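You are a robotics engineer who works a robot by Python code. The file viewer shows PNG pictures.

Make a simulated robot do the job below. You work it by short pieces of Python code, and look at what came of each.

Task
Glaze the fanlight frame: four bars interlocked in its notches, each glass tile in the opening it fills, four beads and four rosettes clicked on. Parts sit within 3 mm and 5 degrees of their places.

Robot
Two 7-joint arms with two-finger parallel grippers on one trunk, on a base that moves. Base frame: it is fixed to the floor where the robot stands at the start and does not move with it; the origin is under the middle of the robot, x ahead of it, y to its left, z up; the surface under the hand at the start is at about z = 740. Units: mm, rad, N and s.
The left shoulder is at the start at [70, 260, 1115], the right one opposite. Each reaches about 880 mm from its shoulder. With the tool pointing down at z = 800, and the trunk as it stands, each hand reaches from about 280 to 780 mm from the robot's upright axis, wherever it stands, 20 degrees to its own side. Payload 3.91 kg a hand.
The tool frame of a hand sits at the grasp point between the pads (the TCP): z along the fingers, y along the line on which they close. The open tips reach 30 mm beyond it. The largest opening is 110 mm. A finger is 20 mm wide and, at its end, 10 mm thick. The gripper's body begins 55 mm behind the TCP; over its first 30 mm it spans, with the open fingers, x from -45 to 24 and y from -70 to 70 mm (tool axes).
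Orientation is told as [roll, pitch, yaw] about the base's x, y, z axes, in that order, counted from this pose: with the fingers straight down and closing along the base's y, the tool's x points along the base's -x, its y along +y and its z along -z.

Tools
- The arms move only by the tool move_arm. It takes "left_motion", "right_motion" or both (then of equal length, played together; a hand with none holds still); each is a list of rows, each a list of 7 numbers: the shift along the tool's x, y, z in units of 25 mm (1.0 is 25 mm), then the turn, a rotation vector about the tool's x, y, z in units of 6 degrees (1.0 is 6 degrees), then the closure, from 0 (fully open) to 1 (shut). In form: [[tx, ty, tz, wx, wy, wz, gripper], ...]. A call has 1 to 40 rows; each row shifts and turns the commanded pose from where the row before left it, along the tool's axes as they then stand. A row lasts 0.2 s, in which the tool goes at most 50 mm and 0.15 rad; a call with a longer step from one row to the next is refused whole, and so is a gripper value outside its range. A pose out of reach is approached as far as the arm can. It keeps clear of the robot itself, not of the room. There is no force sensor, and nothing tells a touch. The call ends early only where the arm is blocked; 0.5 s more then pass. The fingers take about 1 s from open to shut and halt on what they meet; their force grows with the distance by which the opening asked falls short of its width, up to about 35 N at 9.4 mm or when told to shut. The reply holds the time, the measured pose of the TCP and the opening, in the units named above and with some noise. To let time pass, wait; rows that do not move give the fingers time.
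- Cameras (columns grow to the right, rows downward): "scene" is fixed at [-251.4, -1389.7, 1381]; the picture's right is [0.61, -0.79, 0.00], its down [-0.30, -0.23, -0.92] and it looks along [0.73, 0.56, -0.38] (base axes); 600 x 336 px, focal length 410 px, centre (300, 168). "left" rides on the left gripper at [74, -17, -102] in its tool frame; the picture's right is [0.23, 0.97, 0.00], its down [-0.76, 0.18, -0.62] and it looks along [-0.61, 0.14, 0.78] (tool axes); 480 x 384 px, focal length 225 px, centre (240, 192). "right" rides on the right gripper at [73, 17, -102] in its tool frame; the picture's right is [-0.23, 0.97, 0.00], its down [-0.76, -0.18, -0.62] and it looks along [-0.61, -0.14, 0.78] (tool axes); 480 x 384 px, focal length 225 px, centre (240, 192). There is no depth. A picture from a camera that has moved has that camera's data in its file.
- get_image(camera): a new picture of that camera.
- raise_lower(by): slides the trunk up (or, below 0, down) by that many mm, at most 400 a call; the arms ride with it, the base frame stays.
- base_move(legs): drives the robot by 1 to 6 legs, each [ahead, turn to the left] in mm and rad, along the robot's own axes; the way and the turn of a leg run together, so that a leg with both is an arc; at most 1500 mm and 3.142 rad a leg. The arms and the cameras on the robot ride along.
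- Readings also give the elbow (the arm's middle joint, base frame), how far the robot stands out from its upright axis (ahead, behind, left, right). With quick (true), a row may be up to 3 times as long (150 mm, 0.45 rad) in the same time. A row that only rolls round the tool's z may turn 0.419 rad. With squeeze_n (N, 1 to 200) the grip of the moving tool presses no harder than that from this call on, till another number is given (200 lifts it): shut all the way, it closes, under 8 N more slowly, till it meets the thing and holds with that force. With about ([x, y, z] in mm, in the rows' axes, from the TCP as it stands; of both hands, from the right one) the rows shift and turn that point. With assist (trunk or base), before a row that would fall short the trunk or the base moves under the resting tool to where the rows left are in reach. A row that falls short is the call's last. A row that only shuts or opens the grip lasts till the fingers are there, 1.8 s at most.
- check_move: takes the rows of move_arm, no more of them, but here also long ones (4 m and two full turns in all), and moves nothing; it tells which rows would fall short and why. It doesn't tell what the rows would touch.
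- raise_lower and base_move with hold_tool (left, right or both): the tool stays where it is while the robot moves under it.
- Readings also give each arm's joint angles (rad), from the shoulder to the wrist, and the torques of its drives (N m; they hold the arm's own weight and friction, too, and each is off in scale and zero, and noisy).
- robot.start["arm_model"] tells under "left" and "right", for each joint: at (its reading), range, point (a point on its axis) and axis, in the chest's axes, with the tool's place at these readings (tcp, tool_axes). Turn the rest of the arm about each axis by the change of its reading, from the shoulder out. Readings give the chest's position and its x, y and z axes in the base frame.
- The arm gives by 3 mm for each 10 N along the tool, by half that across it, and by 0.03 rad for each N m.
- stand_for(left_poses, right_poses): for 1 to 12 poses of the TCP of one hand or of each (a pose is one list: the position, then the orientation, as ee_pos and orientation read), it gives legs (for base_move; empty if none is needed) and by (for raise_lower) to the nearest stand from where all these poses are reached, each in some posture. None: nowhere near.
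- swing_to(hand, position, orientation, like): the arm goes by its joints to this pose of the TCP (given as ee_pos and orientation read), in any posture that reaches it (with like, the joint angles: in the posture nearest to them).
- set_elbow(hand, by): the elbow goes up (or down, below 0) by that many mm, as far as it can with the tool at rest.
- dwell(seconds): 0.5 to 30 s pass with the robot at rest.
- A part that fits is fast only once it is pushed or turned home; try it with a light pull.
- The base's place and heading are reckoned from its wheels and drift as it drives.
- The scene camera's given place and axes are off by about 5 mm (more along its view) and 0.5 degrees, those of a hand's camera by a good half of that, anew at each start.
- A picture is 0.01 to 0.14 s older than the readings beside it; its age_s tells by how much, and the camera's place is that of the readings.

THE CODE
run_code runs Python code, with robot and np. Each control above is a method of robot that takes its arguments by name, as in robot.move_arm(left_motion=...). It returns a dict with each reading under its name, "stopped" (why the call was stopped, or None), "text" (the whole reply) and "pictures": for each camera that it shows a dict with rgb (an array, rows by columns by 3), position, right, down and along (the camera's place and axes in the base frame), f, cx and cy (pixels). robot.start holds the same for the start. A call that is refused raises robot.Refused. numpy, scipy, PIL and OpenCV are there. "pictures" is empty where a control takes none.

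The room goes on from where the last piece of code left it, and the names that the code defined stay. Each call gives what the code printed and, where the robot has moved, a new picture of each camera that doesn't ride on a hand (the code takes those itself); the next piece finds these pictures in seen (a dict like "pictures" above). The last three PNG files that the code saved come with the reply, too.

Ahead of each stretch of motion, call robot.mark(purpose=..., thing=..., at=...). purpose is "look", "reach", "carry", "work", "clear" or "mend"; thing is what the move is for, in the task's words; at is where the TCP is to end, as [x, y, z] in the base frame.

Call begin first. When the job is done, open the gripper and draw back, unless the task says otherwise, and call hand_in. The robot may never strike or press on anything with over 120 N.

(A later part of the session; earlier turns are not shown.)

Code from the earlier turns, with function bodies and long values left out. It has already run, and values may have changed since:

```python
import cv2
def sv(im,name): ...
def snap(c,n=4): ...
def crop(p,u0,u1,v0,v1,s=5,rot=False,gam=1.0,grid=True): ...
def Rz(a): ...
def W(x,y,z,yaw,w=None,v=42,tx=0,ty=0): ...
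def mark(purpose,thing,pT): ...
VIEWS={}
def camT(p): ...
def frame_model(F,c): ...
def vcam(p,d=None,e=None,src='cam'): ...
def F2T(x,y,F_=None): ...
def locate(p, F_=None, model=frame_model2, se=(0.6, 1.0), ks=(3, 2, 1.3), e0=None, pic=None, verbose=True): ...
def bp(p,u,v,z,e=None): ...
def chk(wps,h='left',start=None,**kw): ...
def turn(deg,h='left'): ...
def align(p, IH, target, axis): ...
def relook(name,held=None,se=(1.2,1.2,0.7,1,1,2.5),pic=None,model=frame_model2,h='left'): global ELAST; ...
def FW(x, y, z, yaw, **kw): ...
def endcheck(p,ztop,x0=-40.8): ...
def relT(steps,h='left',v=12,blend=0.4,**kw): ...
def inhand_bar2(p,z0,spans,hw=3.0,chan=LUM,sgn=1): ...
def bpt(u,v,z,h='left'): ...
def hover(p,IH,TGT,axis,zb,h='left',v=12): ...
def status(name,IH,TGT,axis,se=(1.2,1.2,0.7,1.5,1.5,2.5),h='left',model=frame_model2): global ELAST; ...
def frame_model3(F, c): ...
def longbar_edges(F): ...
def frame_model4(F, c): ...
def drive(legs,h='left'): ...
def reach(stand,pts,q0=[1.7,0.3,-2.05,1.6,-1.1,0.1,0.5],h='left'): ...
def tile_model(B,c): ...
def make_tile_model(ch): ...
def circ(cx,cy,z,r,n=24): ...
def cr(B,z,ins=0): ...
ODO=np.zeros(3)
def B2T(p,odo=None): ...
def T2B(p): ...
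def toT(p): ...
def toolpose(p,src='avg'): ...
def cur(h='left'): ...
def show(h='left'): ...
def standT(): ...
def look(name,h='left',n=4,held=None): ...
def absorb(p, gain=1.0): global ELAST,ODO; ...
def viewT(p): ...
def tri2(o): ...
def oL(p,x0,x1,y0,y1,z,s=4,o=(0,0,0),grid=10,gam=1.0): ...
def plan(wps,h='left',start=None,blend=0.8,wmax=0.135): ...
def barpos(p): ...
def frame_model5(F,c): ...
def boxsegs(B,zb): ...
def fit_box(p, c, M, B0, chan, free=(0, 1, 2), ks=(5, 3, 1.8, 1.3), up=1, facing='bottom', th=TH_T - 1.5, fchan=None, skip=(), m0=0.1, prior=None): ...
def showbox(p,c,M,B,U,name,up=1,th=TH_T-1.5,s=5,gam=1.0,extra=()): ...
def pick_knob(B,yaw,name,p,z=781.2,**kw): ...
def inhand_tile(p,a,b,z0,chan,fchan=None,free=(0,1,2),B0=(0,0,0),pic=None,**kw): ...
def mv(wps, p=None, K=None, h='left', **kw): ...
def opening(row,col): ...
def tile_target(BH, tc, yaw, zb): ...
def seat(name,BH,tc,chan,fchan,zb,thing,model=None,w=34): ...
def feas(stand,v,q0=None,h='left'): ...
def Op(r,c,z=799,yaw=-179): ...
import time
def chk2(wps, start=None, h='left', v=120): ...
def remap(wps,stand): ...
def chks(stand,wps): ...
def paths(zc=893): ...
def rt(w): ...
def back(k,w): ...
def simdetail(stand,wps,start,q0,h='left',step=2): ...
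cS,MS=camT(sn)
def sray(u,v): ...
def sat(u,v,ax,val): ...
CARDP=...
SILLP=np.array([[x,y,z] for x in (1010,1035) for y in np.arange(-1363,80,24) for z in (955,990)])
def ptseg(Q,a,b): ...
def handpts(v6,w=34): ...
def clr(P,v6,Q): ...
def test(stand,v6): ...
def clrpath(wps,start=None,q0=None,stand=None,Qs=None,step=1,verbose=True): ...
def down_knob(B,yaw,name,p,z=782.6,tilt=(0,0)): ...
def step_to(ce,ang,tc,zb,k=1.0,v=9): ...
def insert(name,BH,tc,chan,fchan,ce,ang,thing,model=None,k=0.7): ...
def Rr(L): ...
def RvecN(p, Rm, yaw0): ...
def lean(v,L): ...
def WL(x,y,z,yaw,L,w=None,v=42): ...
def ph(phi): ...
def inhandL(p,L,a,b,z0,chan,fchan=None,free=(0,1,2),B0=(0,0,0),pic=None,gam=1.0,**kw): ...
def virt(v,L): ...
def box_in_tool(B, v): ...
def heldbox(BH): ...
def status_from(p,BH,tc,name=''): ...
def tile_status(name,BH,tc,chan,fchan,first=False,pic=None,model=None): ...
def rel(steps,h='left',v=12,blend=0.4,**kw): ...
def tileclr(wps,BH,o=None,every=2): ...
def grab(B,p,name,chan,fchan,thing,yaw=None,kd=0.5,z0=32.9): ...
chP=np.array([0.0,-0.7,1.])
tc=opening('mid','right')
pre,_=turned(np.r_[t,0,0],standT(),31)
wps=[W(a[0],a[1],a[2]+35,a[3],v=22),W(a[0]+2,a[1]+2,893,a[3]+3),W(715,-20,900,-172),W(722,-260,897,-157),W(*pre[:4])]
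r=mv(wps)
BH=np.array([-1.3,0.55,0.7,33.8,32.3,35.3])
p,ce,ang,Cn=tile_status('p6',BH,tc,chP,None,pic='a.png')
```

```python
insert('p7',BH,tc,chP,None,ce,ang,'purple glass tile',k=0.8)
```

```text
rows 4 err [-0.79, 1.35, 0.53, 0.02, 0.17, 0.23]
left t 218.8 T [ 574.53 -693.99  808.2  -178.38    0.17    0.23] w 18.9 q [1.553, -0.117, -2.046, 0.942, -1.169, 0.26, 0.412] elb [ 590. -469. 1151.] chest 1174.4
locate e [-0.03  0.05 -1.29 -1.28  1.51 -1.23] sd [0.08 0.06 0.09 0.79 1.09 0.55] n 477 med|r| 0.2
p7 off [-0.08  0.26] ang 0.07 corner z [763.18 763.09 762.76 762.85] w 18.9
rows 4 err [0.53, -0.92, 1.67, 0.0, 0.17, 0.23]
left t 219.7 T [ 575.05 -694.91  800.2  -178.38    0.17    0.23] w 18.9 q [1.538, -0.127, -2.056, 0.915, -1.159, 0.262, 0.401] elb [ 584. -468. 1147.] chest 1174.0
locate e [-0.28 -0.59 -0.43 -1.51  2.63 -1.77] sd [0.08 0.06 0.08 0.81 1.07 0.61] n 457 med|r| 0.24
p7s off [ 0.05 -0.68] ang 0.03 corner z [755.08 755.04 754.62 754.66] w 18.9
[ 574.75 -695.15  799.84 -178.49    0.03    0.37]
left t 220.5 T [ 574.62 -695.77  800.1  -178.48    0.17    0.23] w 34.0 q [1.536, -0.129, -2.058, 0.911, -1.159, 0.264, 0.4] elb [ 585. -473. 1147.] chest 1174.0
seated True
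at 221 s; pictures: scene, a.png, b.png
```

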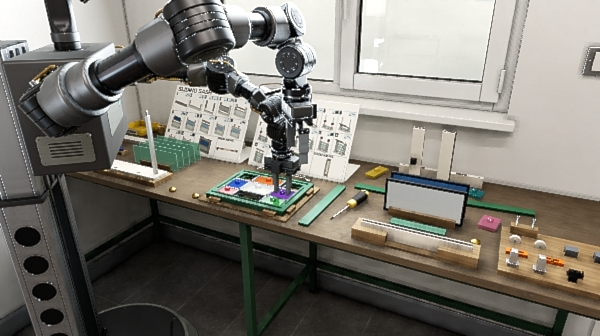

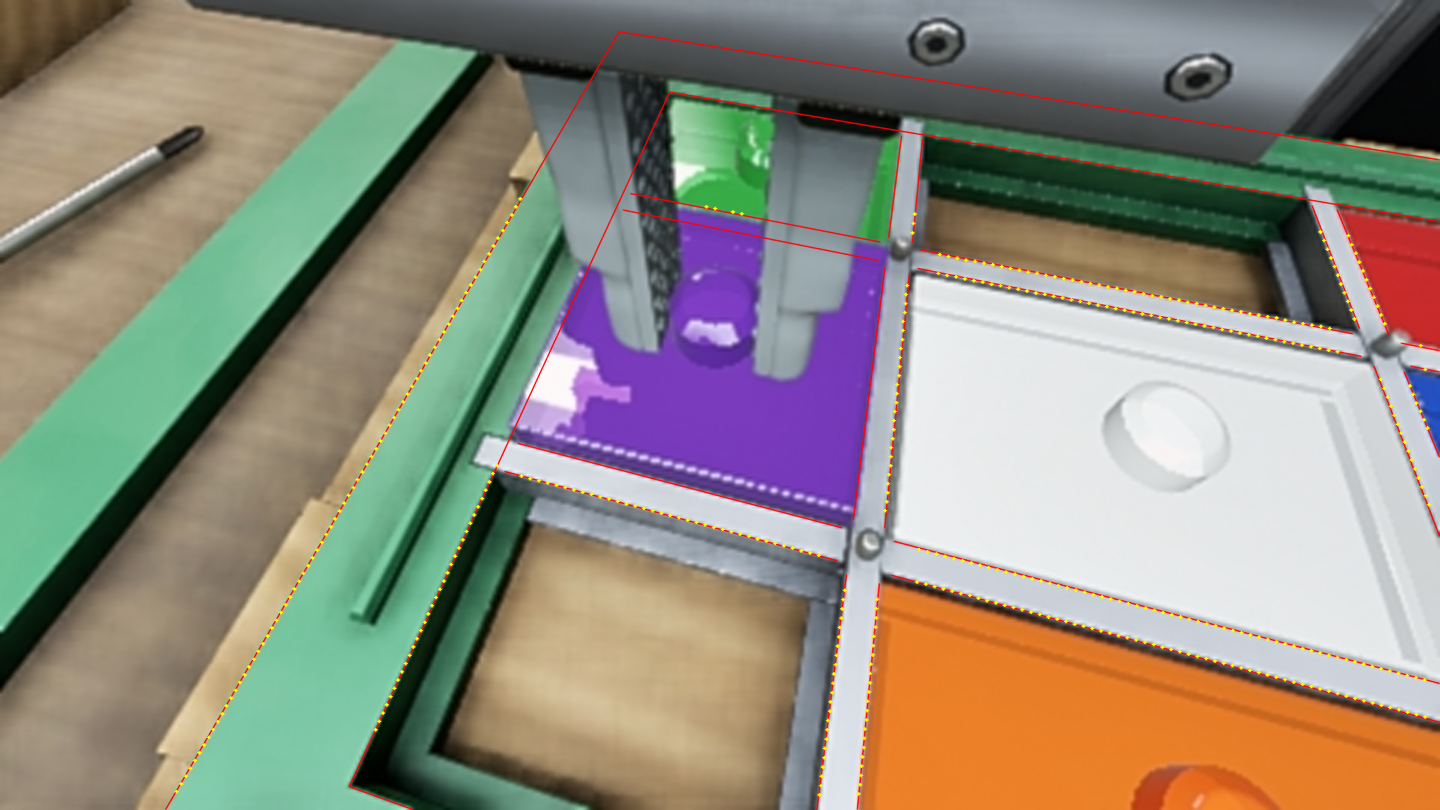

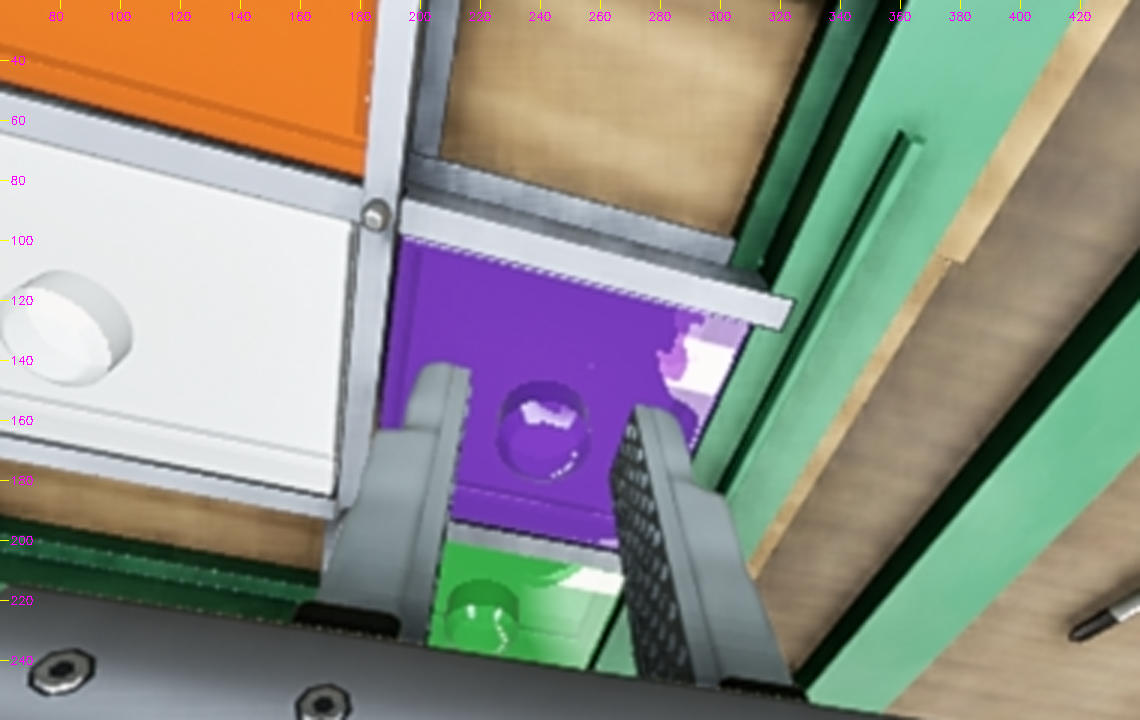

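```python
pr=snap('right',6); sv(crop(pr,0,480,0,300,2.8),'a.png')
sv(crop(VIEWS['f0'],0,480,0,300,2.8),'b.png')
sn=snap('scene',8); sv(crop(sn,280,600,100,300,4.5,rot=False),'c.png')
print(VIEWS['f0'].get('hand'),camT(VIEWS['f0'])[0],cur('right'))
```

```text
left [ 586.55 -544.78 1256.1 ] [ 309.7  -891.8  1063.6   -48.13    0.12    0.03]
at 221 s; pictures: a.png, b.png, c.png
```

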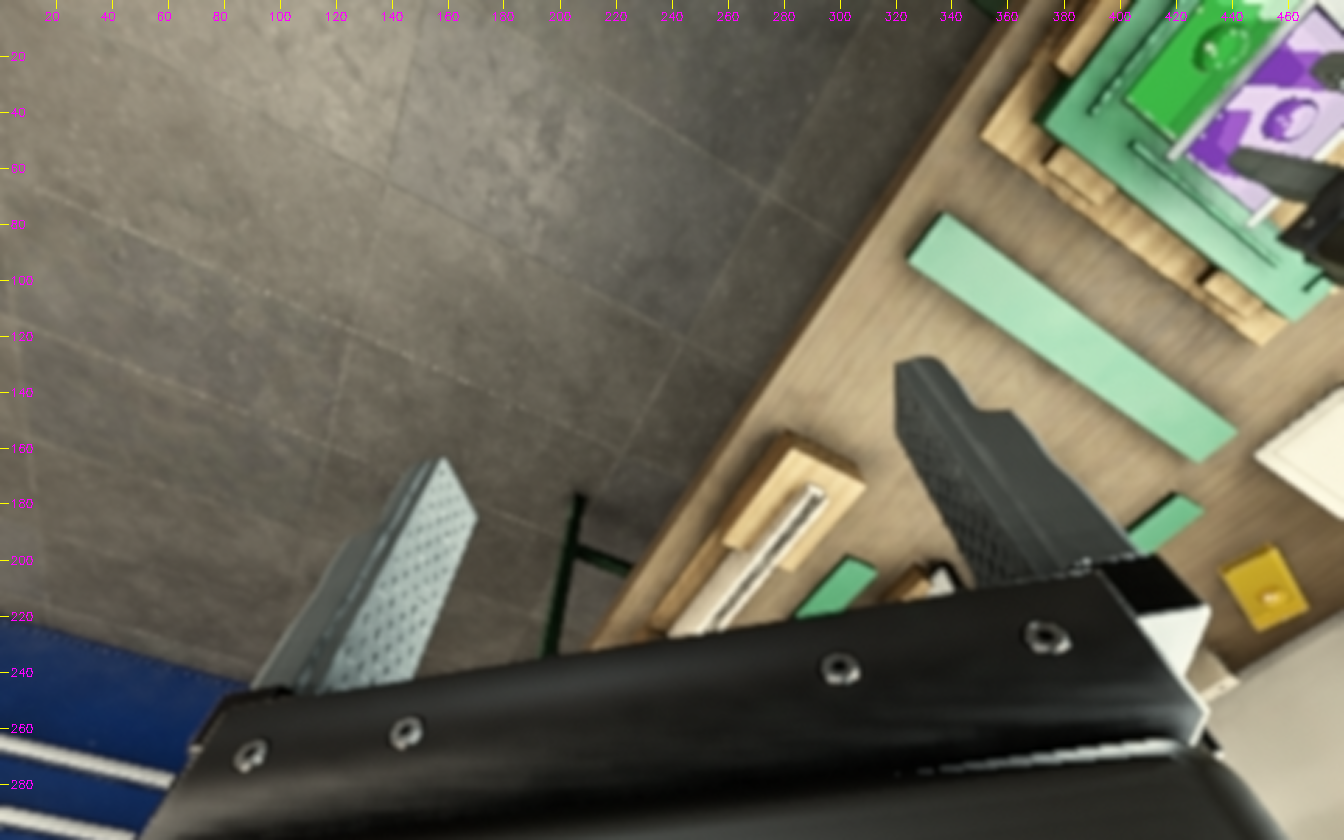

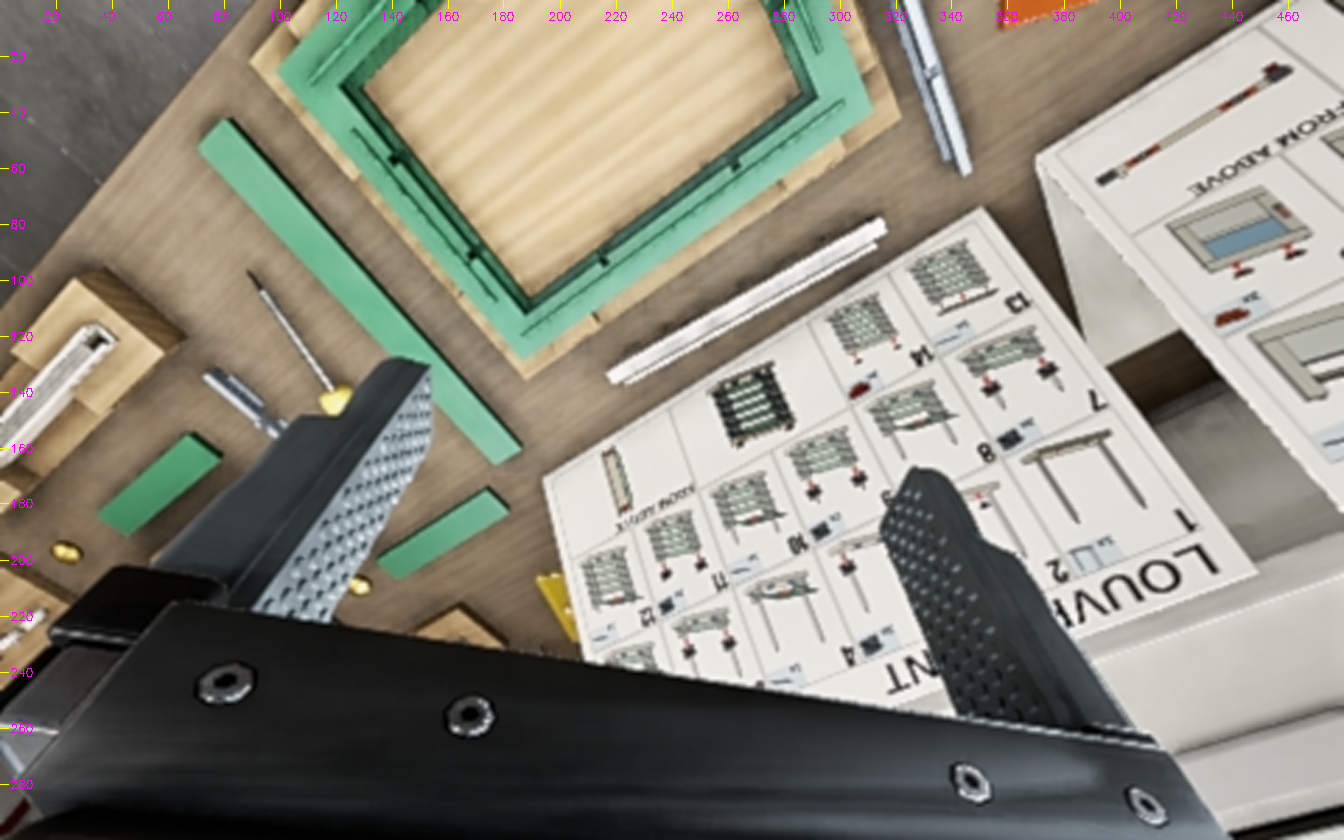

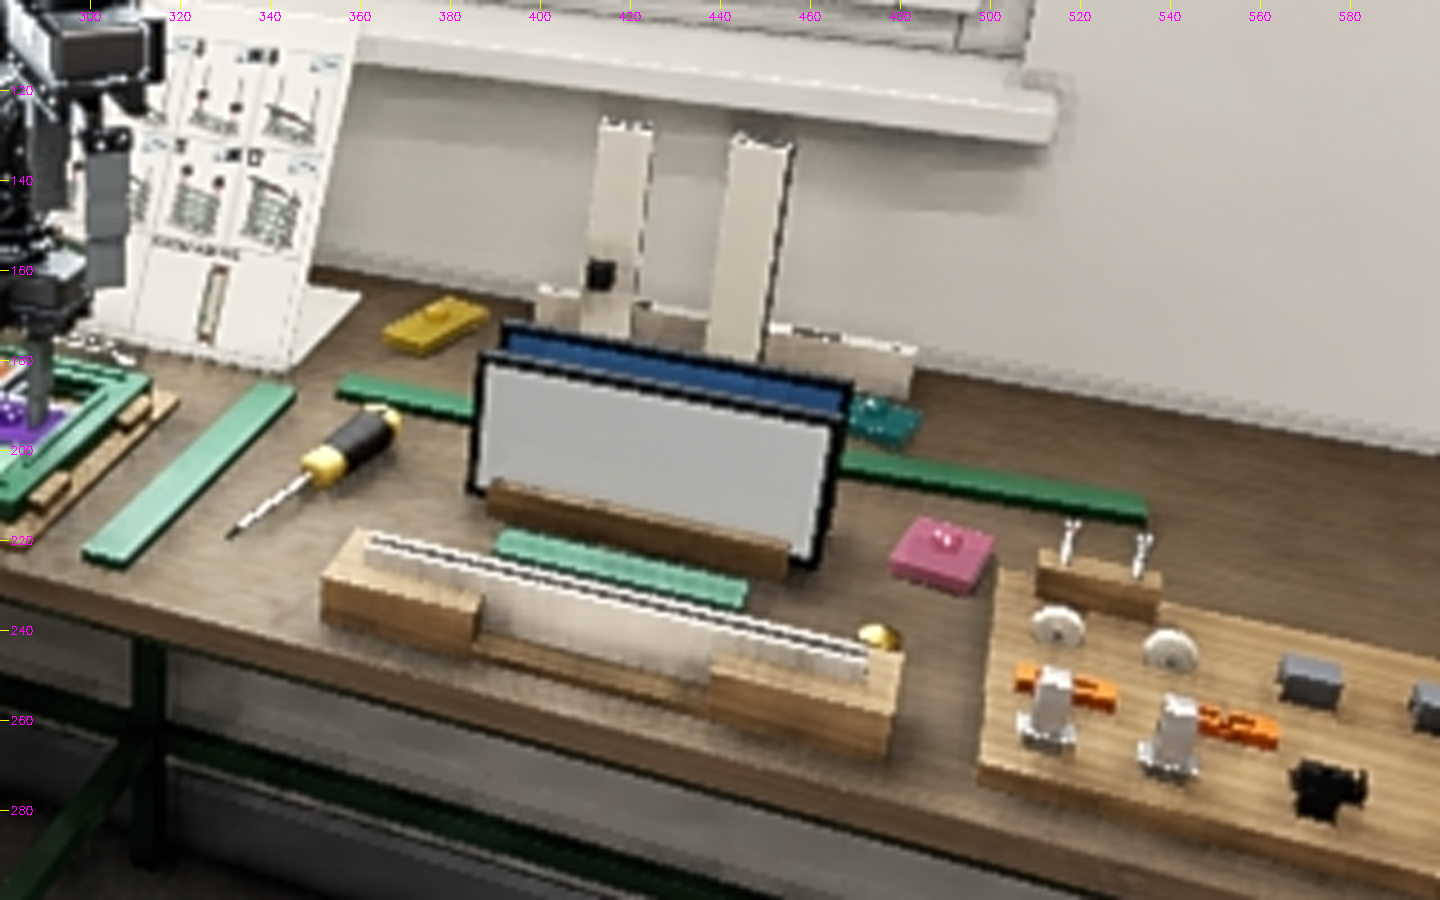

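```python
for k in ['c1','c2','r1','r2','f1','a1']:
    v=VIEWS[k]; c_,M_=camT(v); print(k,v.get('hand'),np.round(c_),np.round(M_[:,2],2))
sv(crop(VIEWS['c1'],0,480,0,330,2.6),'a.png'); sv(crop(VIEWS['c2'],0,480,0,330,2.6),'b.png')
print(bp(VIEWS['f0'],163,217,760),bp(VIEWS['f0'],163,217,745))
for (u,v) in [(419,127),(449,131),(400,163),(484,176)]: print((u,v),[sat(u,v,0,x).tolist() for x in (900,940,980,1020)])
print('yellow',sat(376.5,171,2,749),'cyan',sat(474,192,2,749),'pink',sat(490,221,2,749),'b1 ends',sat(303,223,2,748),sat(341.5,186,2,748),'r3',sat(475.5,241,2,746))
print('b1 in f0',bp(VIEWS['f0'],76,47,748),bp(VIEWS['f0'],182,163,748),'r3',bp(VIEWS['f0'],24,197,746),'r4',bp(VIEWS['f0'],128,209,746))
```

```text
c1 left [ 764. -954. 1045.] [-0.61 -0.14 -0.78]
c2 left [ 702. -969.  913.] [-0.61 -0.15 -0.78]
r1 right [ 293. -806. 1164.] [ 0.31 -0.54 -0.78]
r2 right [ 292. -808. 1166.] [ 0.31 -0.54 -0.78]
f1 left [ 573. -451. 1066.] [ 0.14 -0.61 -0.78]
a1 left [ 765. -413. 1007.] [-0.61 -0.14 -0.78]
[  863.94 -1005.72   760.  ] [  872.41 -1019.76   745.  ]
(419, 127) [[900.0, -1070.0, 966.0], [940.0, -1063.0, 954.0], [980.0, -1056.0, 943.0], [1020.0, -1048.0, 931.0]]
(449, 131) [[900.0, -1169.0, 966.0], [940.0, -1165.0, 954.0], [980.0, -1161.0, 942.0], [1020.0, -1157.0, 930.0]]
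(400, 163) [[900.0, -1017.0, 822.0], [940.0, -1008.0, 806.0], [980.0, -1000.0, 790.0], [1020.0, -991.0, 774.0]]
(484, 176) [[900.0, -1301.0, 827.0], [940.0, -1300.0, 811.0], [980.0, -1300.0, 795.0], [1020.0, -1299.0, 779.0]]
yellow [ 958. -916.  749.] cyan [  930. -1278.   749.] pink [  736. -1343.   749.] b1 ends [ 468. -837.  748.] [ 768. -844.  748.] r3 [  601. -1314.   746.]
b1 in f0 [ 457.91 -830.42  748.  ] [ 757.13 -835.13  748.  ] r3 [  592.51 -1297.62   746.  ] r4 [  789.26 -1083.13   746.  ]
at 221 s; pictures: a.png, b.png
```

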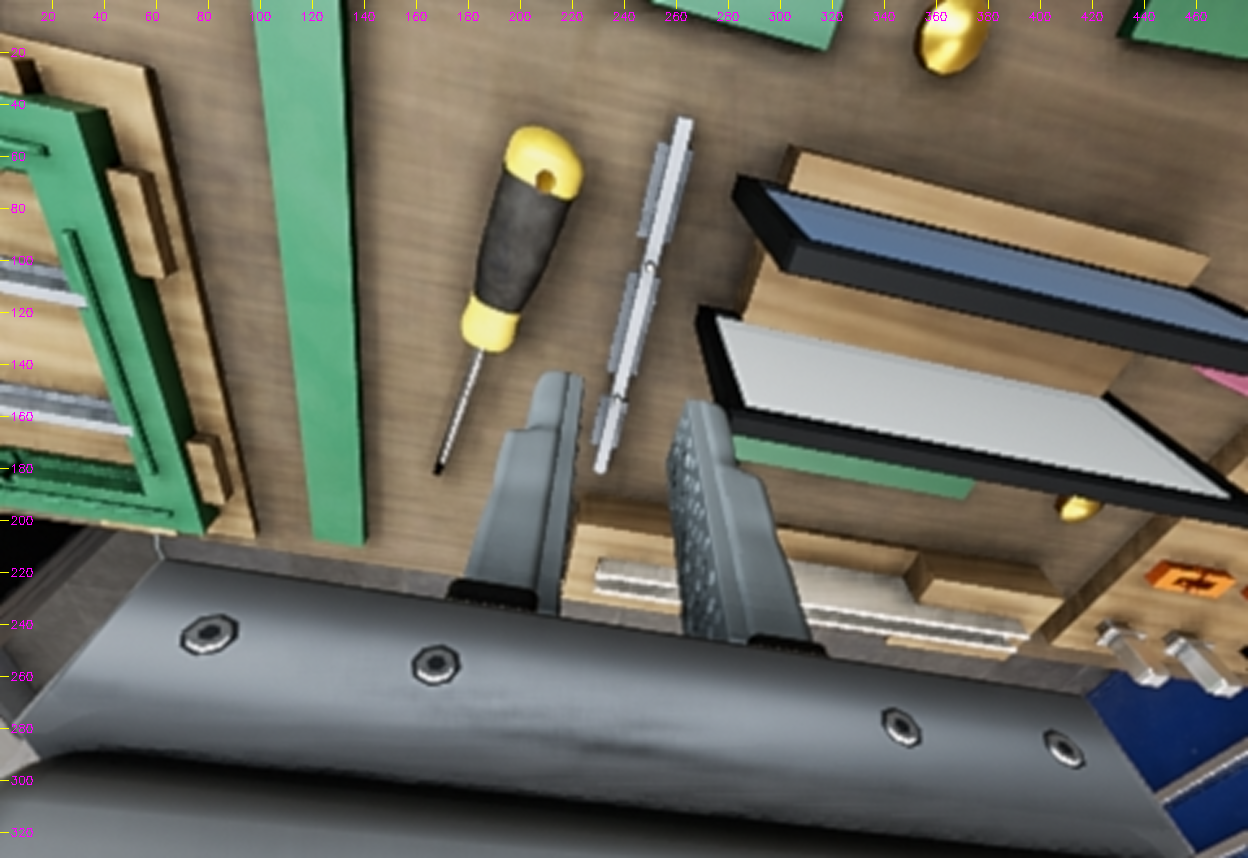

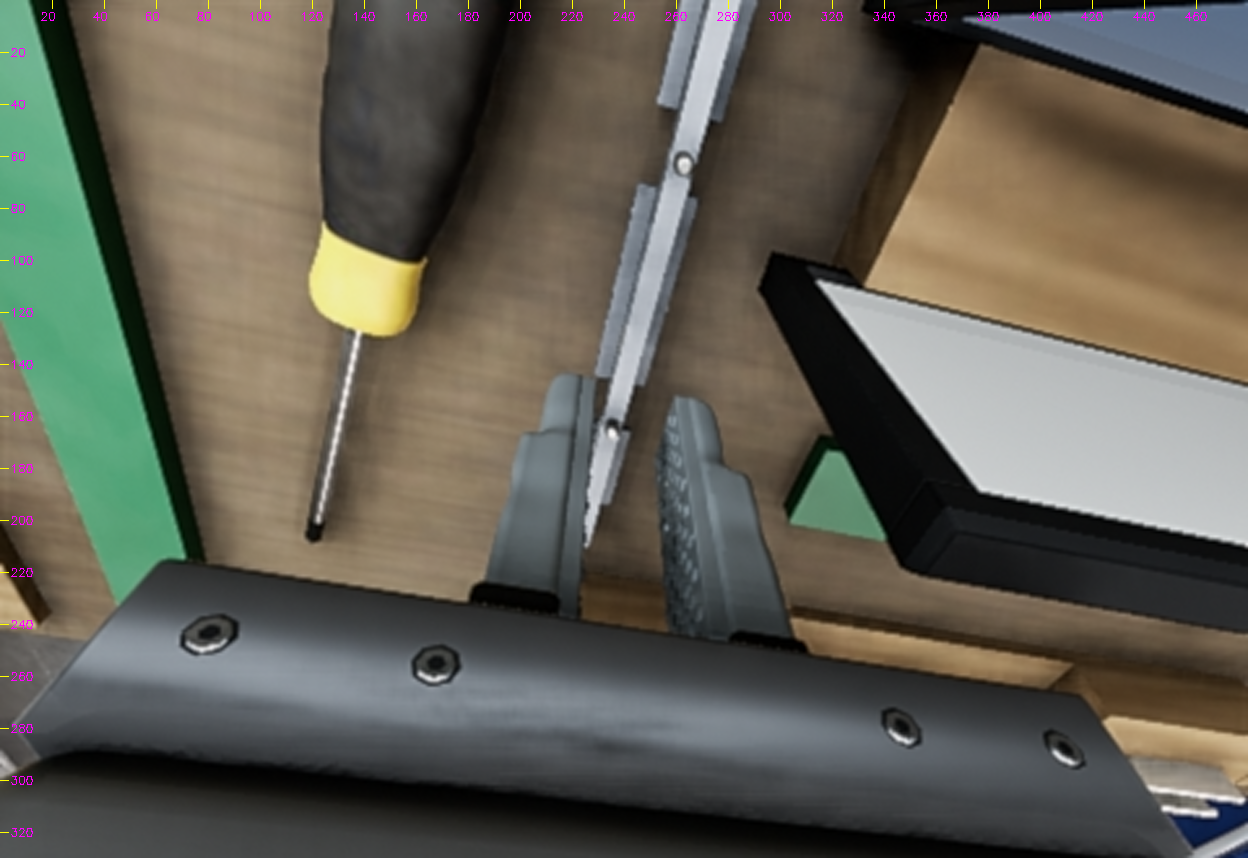

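```python
pr['hand']='right'; pr['odo']=ODO.copy()
cR,MR=camT(pr)
def rat(u,v,z): r=MR@[(u-240)/225,(v-192)/225,1]; return np.round(cR+r*(z-cR[2])/r[2])
print([rat(u,v,0).tolist() for u,v in [(5,222),(40,230),(88,243),(206,177)]])
v=VIEWS['c1']; print([np.round(bp(v,u,vv,0)).tolist() for u,vv in [(428,263),(418,270),(480,262),(445,300)]])
def floor(c,M,p,x0=-700,x1=600,y0=-2000,y1=-100,s=0.6):
    X,Y=np.meshgrid(np.arange(x1,x0,-1/s),np.arange(y1,y0,-1/s),indexing='ij'); P=np.stack([X,Y,0*X],-1); q=(P-c)@M
    u=q[...,0]/q[...,2]*p['f']+p['cx']; w=q[...,1]/q[...,2]*p['f']+p['cy']; u[q[...,2]<1]=-10
    im=cv2.remap(np.clip(255*(np.asarray(p['rgb'],float)/255)**0.7,0,255).astype('uint8'),u.astype('float32'),w.astype('float32'),cv2.INTER_LINEAR)
    for x in range(x0,x1,200):
        for y in range(y0,y1,200): cv2.putText(im,f'+{x},{y}',(int((y1-y)*s)-4,int((x1-x)*s)+4),0,0.35,(255,255,0),1)
    return im
sv(floor(cR,MR,pr),'a.png'); sv(floor(cS,MS,sn),'b.png')
```

```text
[[-673.0, -2726.0, 0.0], [-445.0, -2701.0, 0.0], [-106.0, -2692.0, 0.0], [473.0, -1637.0, 0.0]]
[[-393.0, -2755.0, 0.0], [-494.0, -2746.0, 0.0], [-290.0, -3147.0, 0.0], [-870.0, -3356.0, 0.0]]
at 221 s; pictures: a.png, b.png
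```

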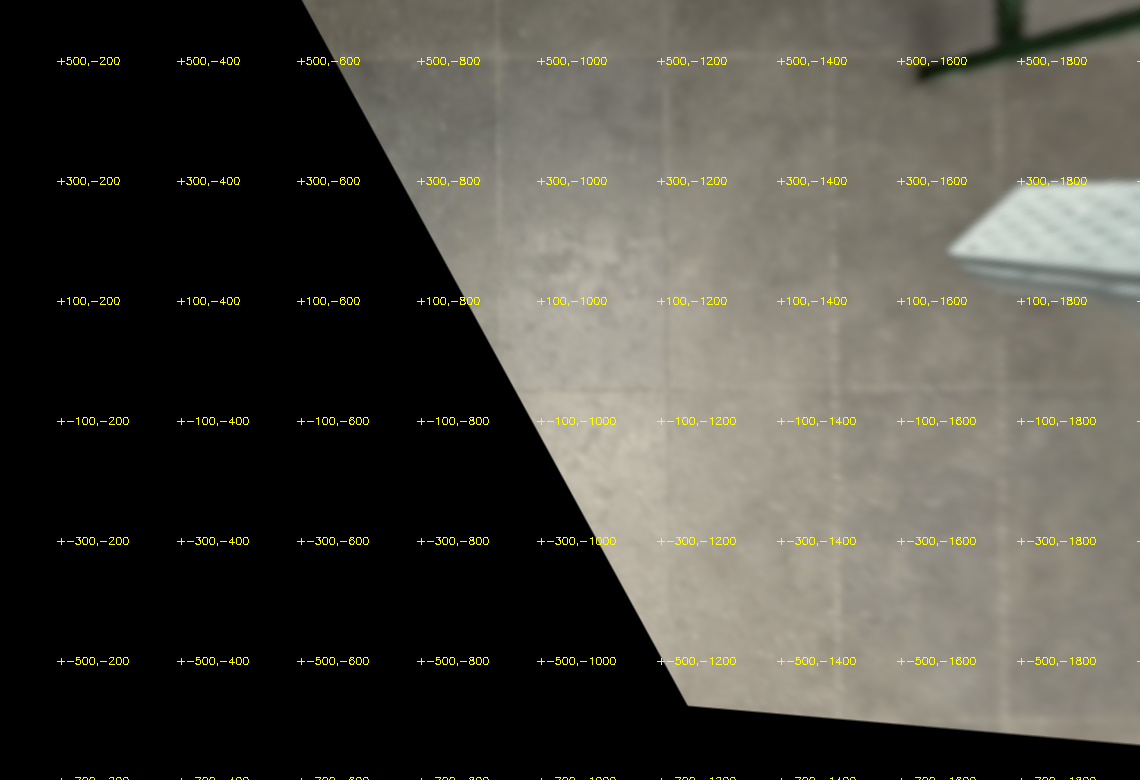

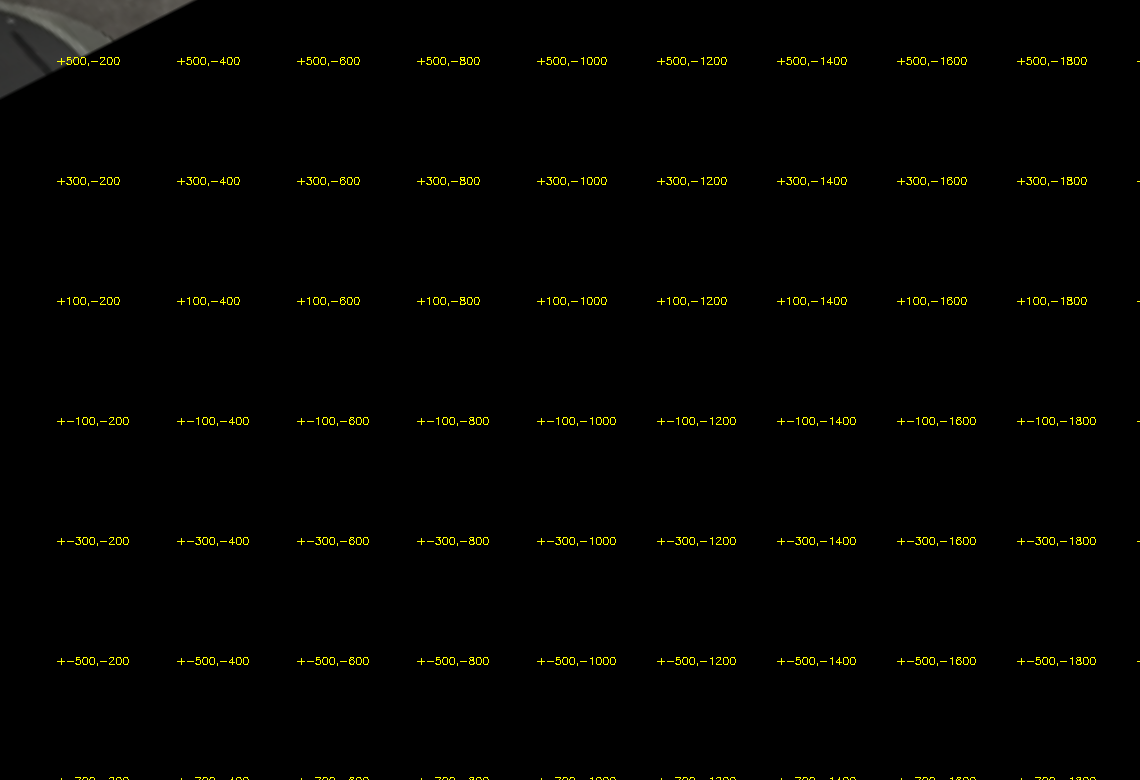

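```python
def Fp(x,y,z,yaw): t=F2T(x,y); return (t[0],t[1],z,yaw)
TG={'yel':(948,-908,782,-90),'cya':(922,-1272,782,-90),'pnk':(728,-1333,782,-90),'nm':Op('near','mid'),'fl':Op('far','left'),'fr':Op('far','right'),
    'b1':(607,-833,775,-180),'b2':(790,-960,775,-90),'b3':(600,-1140,775,-90),'b4':(857,-1328,775,-90),
    'Bn':Fp(-98,0,800,-90),'Bf':Fp(98,0,800,-90),'Bl':Fp(0,135,800,-180),'Br':Fp(0,-135,800,-180),
    'r1':(465,-415,772,-120),'r2':(470,-310,772,-120),'r3':(593,-1298,772,-120),'r4':(789,-1083,772,-90)}
def ranges(st,keys=None,hs=range(-90,46,5)):
    print(st)
    for k,v in TG.items():
        if keys and k not in keys: continue
        good=[]
        for hd in hs:
            sh=np.array(st[:2])+(Rz(np.deg2rad(hd))@[70,260,0])[:2]; dv=np.array(v[:2])-sh; D=np.linalg.norm(dv); rl=(np.rad2deg(np.arctan2(dv[1],dv[0]))-hd+180)%360-180
            if D>660 or D<280 or rl<-60 or rl>70: continue
            ok,q,P=test((st[0],st[1],hd,1172),np.r_[v[:3],hd-130,0,0])
            if ok and -0.27<q[1]<1.3 and q[3]>0.55 and q[2]>-2.4 and q[3]<2.35: good.append(hd)
        print('  ',k,good[:1],good[-1:],len(good))
t0=time.time()
for st in [(200,-1130),(200,-1030),(160,-1000)]: ranges(st)
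print(time.time()-t0)
```

```text
(200, -1130)
   yel [-40] [-15] 6
   cya [-65] [-35] 7
   pnk [-70] [-20] 11
   nm [10] [45] 8
   fl [0] [25] 6
   fr [-5] [40] 10
   b1 [-10] [40] 11
   b2 [-35] [15] 11
   b3 [-30] [5] 8
   b4 [-70] [-30] 9
   Bn [10] [45] 8
   Bf [-5] [30] 8
   Bl [5] [35] 7
   Br [-5] [45] 11
   r1 [15] [40] 6
   r2 [5] [15] 3
   r3 [-55] [-15] 9
   r4 [-45] [5] 11
(200, -1030)
   yel [-45] [-20] 6
   cya [-75] [-50] 6
   pnk [-80] [-30] 11
   nm [5] [45] 9
   fl [0] [40] 9
   fr [-15] [40] 12
   b1 [-10] [35] 10
   b2 [-45] [5] 11
   b3 [-45] [-5] 9
   b4 [-75] [-45] 7
   Bn [10] [45] 8
   Bf [-10] [35] 10
   Bl [5] [45] 9
   Br [-5] [45] 11
   r1 [15] [45] 7
   r2 [15] [40] 6
   r3 [-75] [-25] 11
   r4 [-55] [-5] 11
(160, -1000)
   yel [-50] [-30] 5
   cya [-80] [-60] 5
   pnk [-80] [-40] 9
   nm [-5] [45] 11
   fl [-5] [35] 9
   fr [-20] [35] 12
   b1 [-20] [25] 10
   b2 [-45] [0] 10
   b3 [-55] [-10] 10
   b4 [-80] [-55] 6
   Bn [0] [45] 10
   Bf [-15] [30] 10
   Bl [0] [40] 9
   Br [-15] [40] 12
   r1 [10] [45] 8
   r2 [10] [35] 6
   r3 [-85] [-30] 12
   r4 [-60] [-15] 10
27.845718383789062
at 221 s; pictures: none, as the robot has not moved
```

```python
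def simdrive(legs,s=None):
    s=standT() if s is None else s; x,y,h=s[:3]; pts=[]
    for L,dh in legs:
        for i in range(40):
            h+=np.deg2rad(dh)/80; x+=L/40*np.cos(h); y+=L/40*np.sin(h); h+=np.deg2rad(dh)/80; pts.append((x,y,np.rad2deg(h)))
    pts=np.array(pts); print('end',np.round(pts[-1],1),'leg clearance',[round(np.linalg.norm(pts[:,:2]-l,axis=1).min()-284-25) for l in ([446,-649],[467,-1645])]); return pts
legs=[(0,-60),(420,18),(450,30),(0,15)]
pts=simdrive(legs)
s=standT(); hp=np.array([s[0],s[1],0])+Rz(s[2])@[560,230,980]; print(hp)
a=cur()
wps=[W(a[0],a[1],a[2]+30,a[3],v=22),W(620,-630,900,-140),W(*hp,np.rad2deg(s[2])-10)]
print(chk(wps)); o=clrpath(wps)
```

```text
end [  199.3 -1110.3   -45.1] leg clearance [52, 289]
[ 695.96 -530.34  980.  ]
(19, 'every row is in reach')
bad [] maxq2 0.42 margin [0.93, 0.27, 0.39, 0.85, 0.33, 1.62, 0.41] wall 684
   {'post': [111, 272, 365, 346, 283], 'card': [331, 332, 268, 220, 183], 'sill': [376, 375, 312, 281, 248]} end q [2.04, 0.42, -2.17, 1.66, -1.14, 0.39, 2.59] P [[706, -299, 1320], [670, -517, 1242], [696, -530, 1170]]
at 221 s; pictures: scene
```

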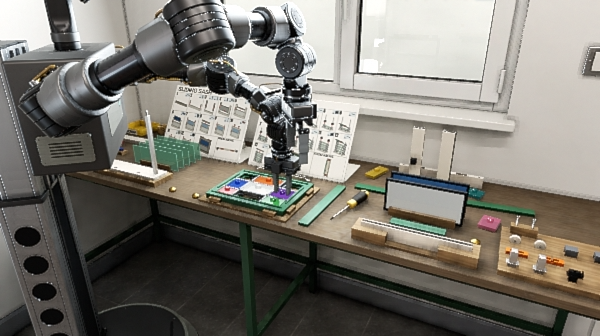

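```python
mv(wps)
p=look('m1'); locate(p,se=(2,2,1,1,1,3),ks=(2.5,1.5),model=frame_model); sv(crop(p,0,480,0,270,3),'b.png')
mark('reach','cyan glass tile',[922,-1272,782])
r=drive(legs); print(r['stopped'])
p=look('m2'); sv(crop(p,0,480,0,270,3),'a.png')
```

```text
rows 19 err [-0.15, 1.14, 1.1, 0.03, -0.21, -0.2]
left t 224.7 T [ 695.81 -529.2   981.1   -58.04   -0.21   -0.2 ] w 34.0 q [1.977, 0.459, -2.03, 1.66, -1.265, 0.33, 2.569] elb [ 720. -293. 1300.] chest 1172.4
locate e [-2.43  0.46 -0.77  0.17  0.05 -2.21] sd [0.26 0.23 0.26 0.94 0.94 0.97] n 258 med|r| 0.16
turned 3.32 stand [  176.7 -1084.1] -44.75
left t 233.9 T [  736.5  -1315.86   979.9    -54.78    -0.17    -0.26] w 34.0 q [1.974, 0.459, -2.026, 1.662, -1.269, 0.328, 2.567] elb [  747. -1079.  1300.] chest 1171.9
None
at 234 s; pictures: scene, b.png, a.png
```

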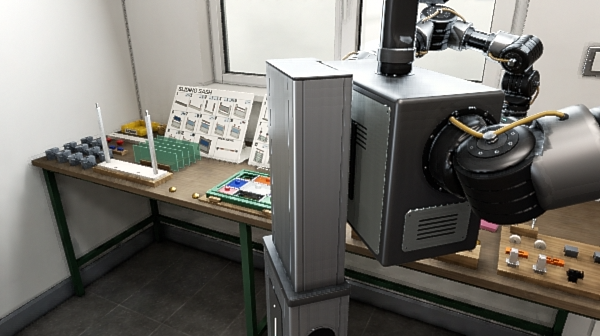

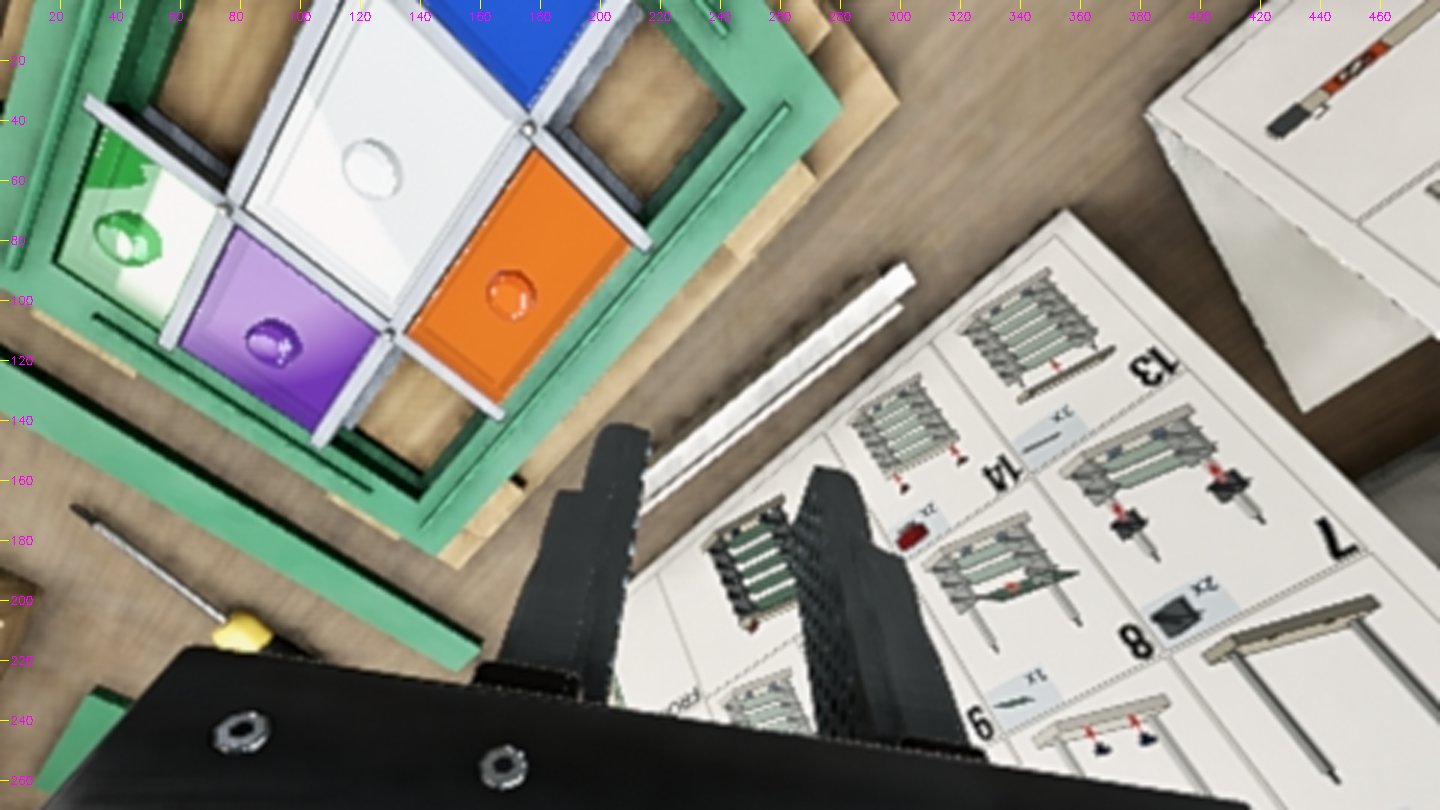

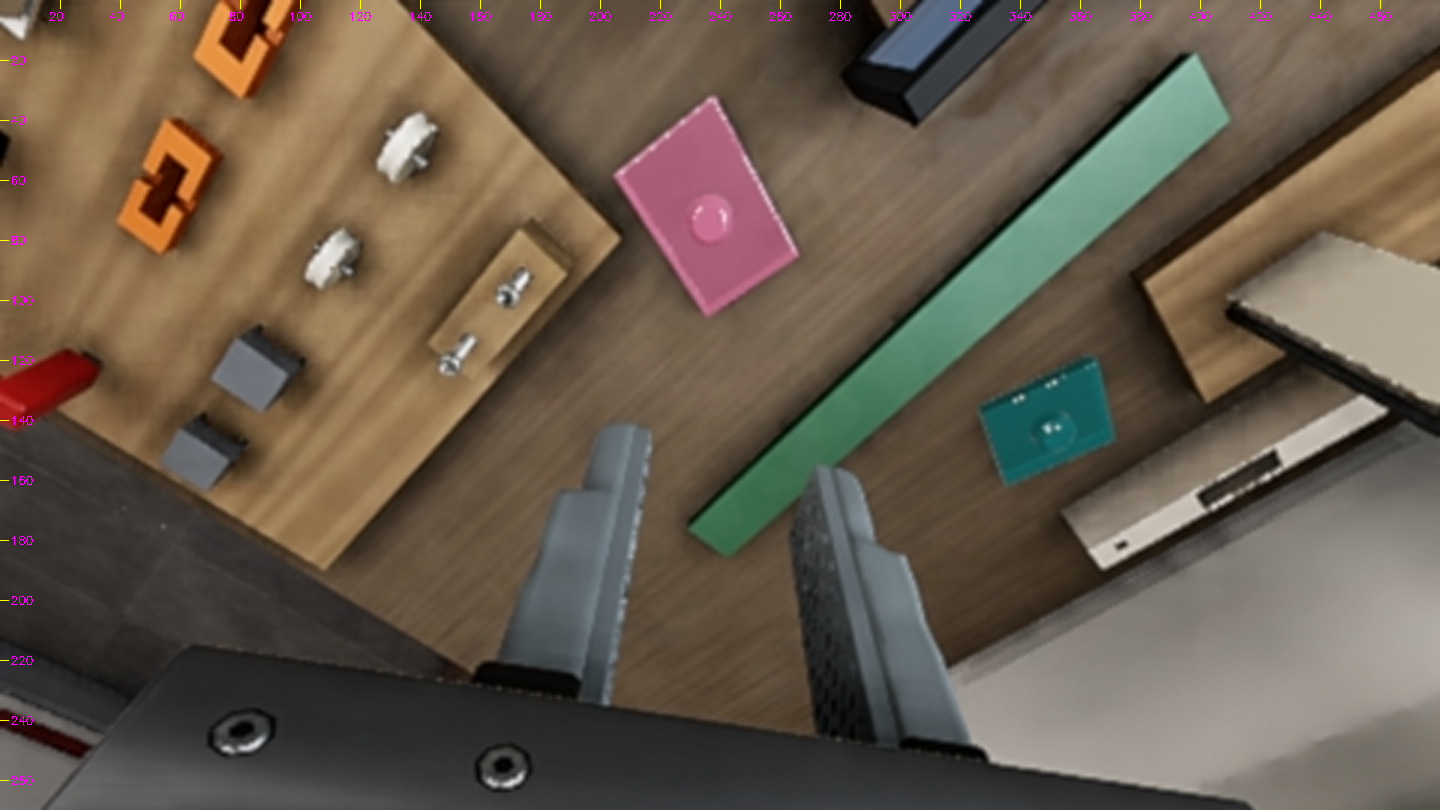

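```python
sv(oL(p,640,1060,-1540,-1120,749.3,s=2.6,grid=20,gam=0.8),'a.png')
print('upright base',bp(p,408,99,765),bp(p,440,77,765),'holder',bp(p,376,91,760),bp(p,402,134,760))
print('board top',bp(p,367,190,790),bp(p,367,190,780),'board foot',bp(p,353,171,738))
print('pane',bp(p,305,41,853),bp(p,305,41,740),bp(p,281,25,740))
```

```text
upright base [  894.95 -1157.13   765.  ] [  893.35 -1118.5    765.  ] holder [  859.53 -1184.17   760.  ] [  945.83 -1177.74   760.  ]
board top [  983.96 -1259.83   790.  ] [  994.6 -1259.6   780. ] board foot [  980.07 -1260.39   738.  ]
pane [  728.48 -1237.88   853.  ] [  753.64 -1223.47   740.  ] [  720.63 -1236.76   740.  ]
at 234 s; pictures: a.png
```

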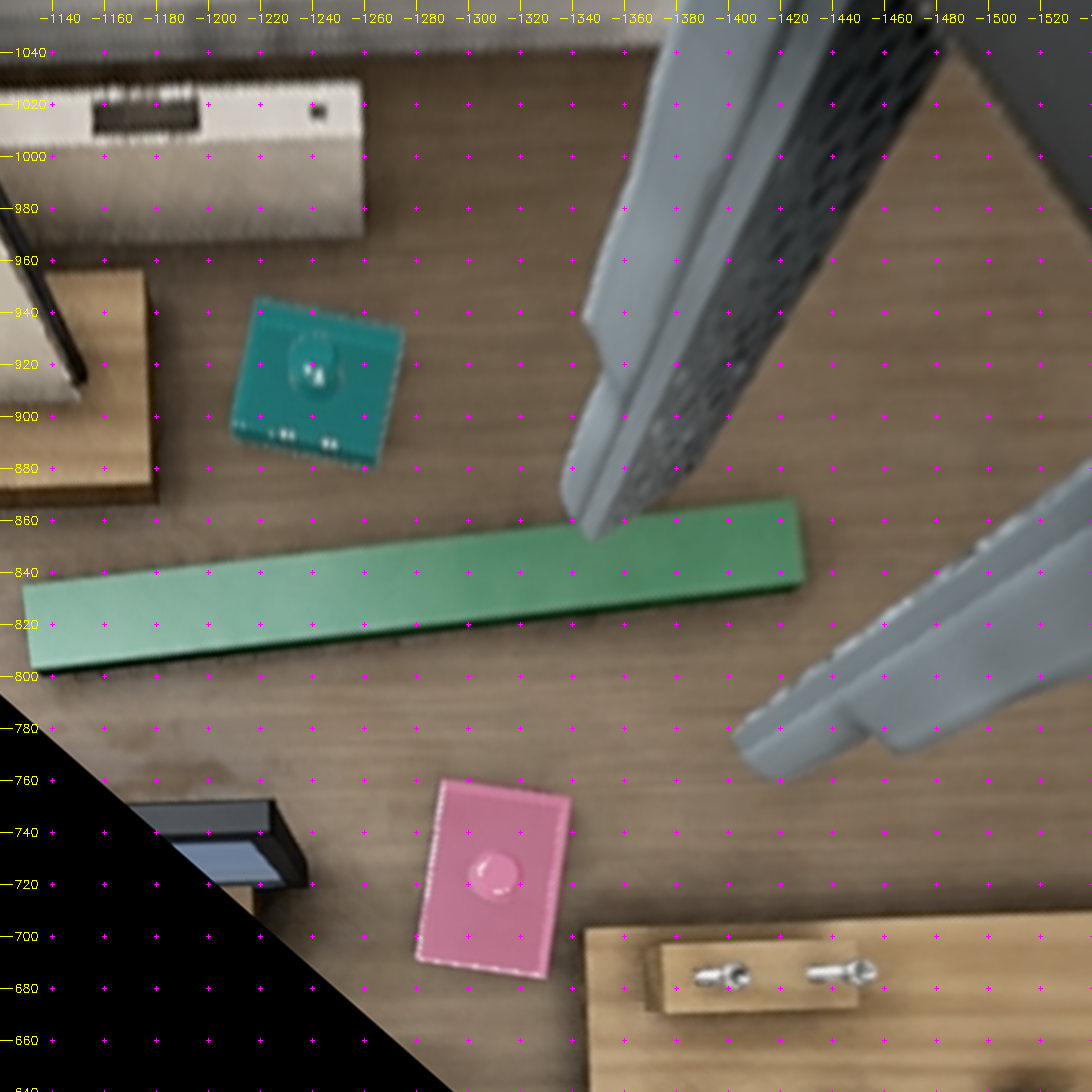

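```python
c,M=vcam(p,None,None,'avg')
chC=np.array([-1,0.3,0.7]); chK=np.array([1,-1.5,0.8])
BC,U=fit_box(p,c,M,[915.5,-1241.5,-12,749.3,25.1,28.9],chC,free=(0,1,2,4,5),ks=(3,2,1.3)); showbox(p,c,M,BC,U,'a.png',extra=circ(BC[0],BC[1],749.3,10))
BK,U=fit_box(p,c,M,[722,-1309.5,-8,749.3,35.3,25.1],chK,free=(0,1,2,4,5),ks=(3,2,1.3),facing='top'); showbox(p,c,M,BK,U,'b.png',extra=circ(BK[0],BK[1],749.3,10))
def boxpts(x0,x1,y0,y1,z0,z1,st=15): return np.array([[x,y,z] for x in np.linspace(x0,x1,max(2,int((x1-x0)/st)+1)) for y in np.linspace(y0,y1,max(2,int((y1-y0)/st)+1)) for z in np.linspace(z0,z1,max(2,int((z1-z0)/st)+1))])
UPR=np.vstack([boxpts(890,916,-1158,-1116,760,970),boxpts(888,914,-1058,-1016,760,970)])
PANES=np.vstack([boxpts(718,732,-1240,-990,760,855,20),boxpts(655,672,-1245,-990,760,855,20)])
QR={'upr':UPR,'panes':PANES,'sill':SILLP+[0,20,0],'card':CARDP+[0,20,0]}
for yw in (-12,-25):
    wps=[W(850,-1290,900,-35),W(908,-1252,845,yw),W(BC[0],BC[1],812,yw,v=22)]
    full=wps+[W(BC[0],BC[1],781,yw)]; print(yw,chk(full)); o=clrpath(full,Qs=QR)
```

```text
box [  915.5  -1241.14   -12.08   749.3     24.48    28.48] [(9, 0.01, 0.04, 'F'), (15, 0.0, 0.05, ''), (10, -0.01, 0.09, ''), (16, -0.03, 0.12, 'F')]
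box [  722.13 -1309.65    -8.23   749.3     35.29    25.37] [(22, 0.0, 0.05, ''), (15, -0.0, 0.04, ''), (24, -0.01, 0.08, 'F'), (17, -0.0, 0.04, 'F')]
-12 (11, 'every row is in reach')
bad [] maxq2 0.53 margin [0.93, 0.83, 0.38, 0.8, 0.29, 1.62, 0.37] wall 1453
   {'upr': [137, 62, 33, 41, 27], 'panes': [212, 202, 167, 139, 75], 'sill': [217, 78, 46, 53, 56], 'card': [298, 315, 383, 389, 372]} end q [1.49, 0.51, -2.02, 0.84, -1.15, 0.26, 2.54] P [[765, -1074, 1130], [897, -1249, 1046], [915, -1241, 971]]
-25 (10, 'every row is in reach')
bad [] maxq2 0.53 margin [0.93, 0.83, 0.38, 0.8, 0.3, 1.62, 0.41] wall 1453
   {'upr': [138, 62, 33, 41, 23], 'panes': [213, 201, 167, 139, 71], 'sill': [217, 79, 46, 53, 51], 'card': [298, 315, 383, 389, 372]} end q [1.49, 0.51, -2.03, 0.84, -1.14, 0.27, 2.32] P [[765, -1074, 1131], [896, -1249, 1046], [915, -1241, 971]]
at 234 s; pictures: scene, a.png, b.png
```

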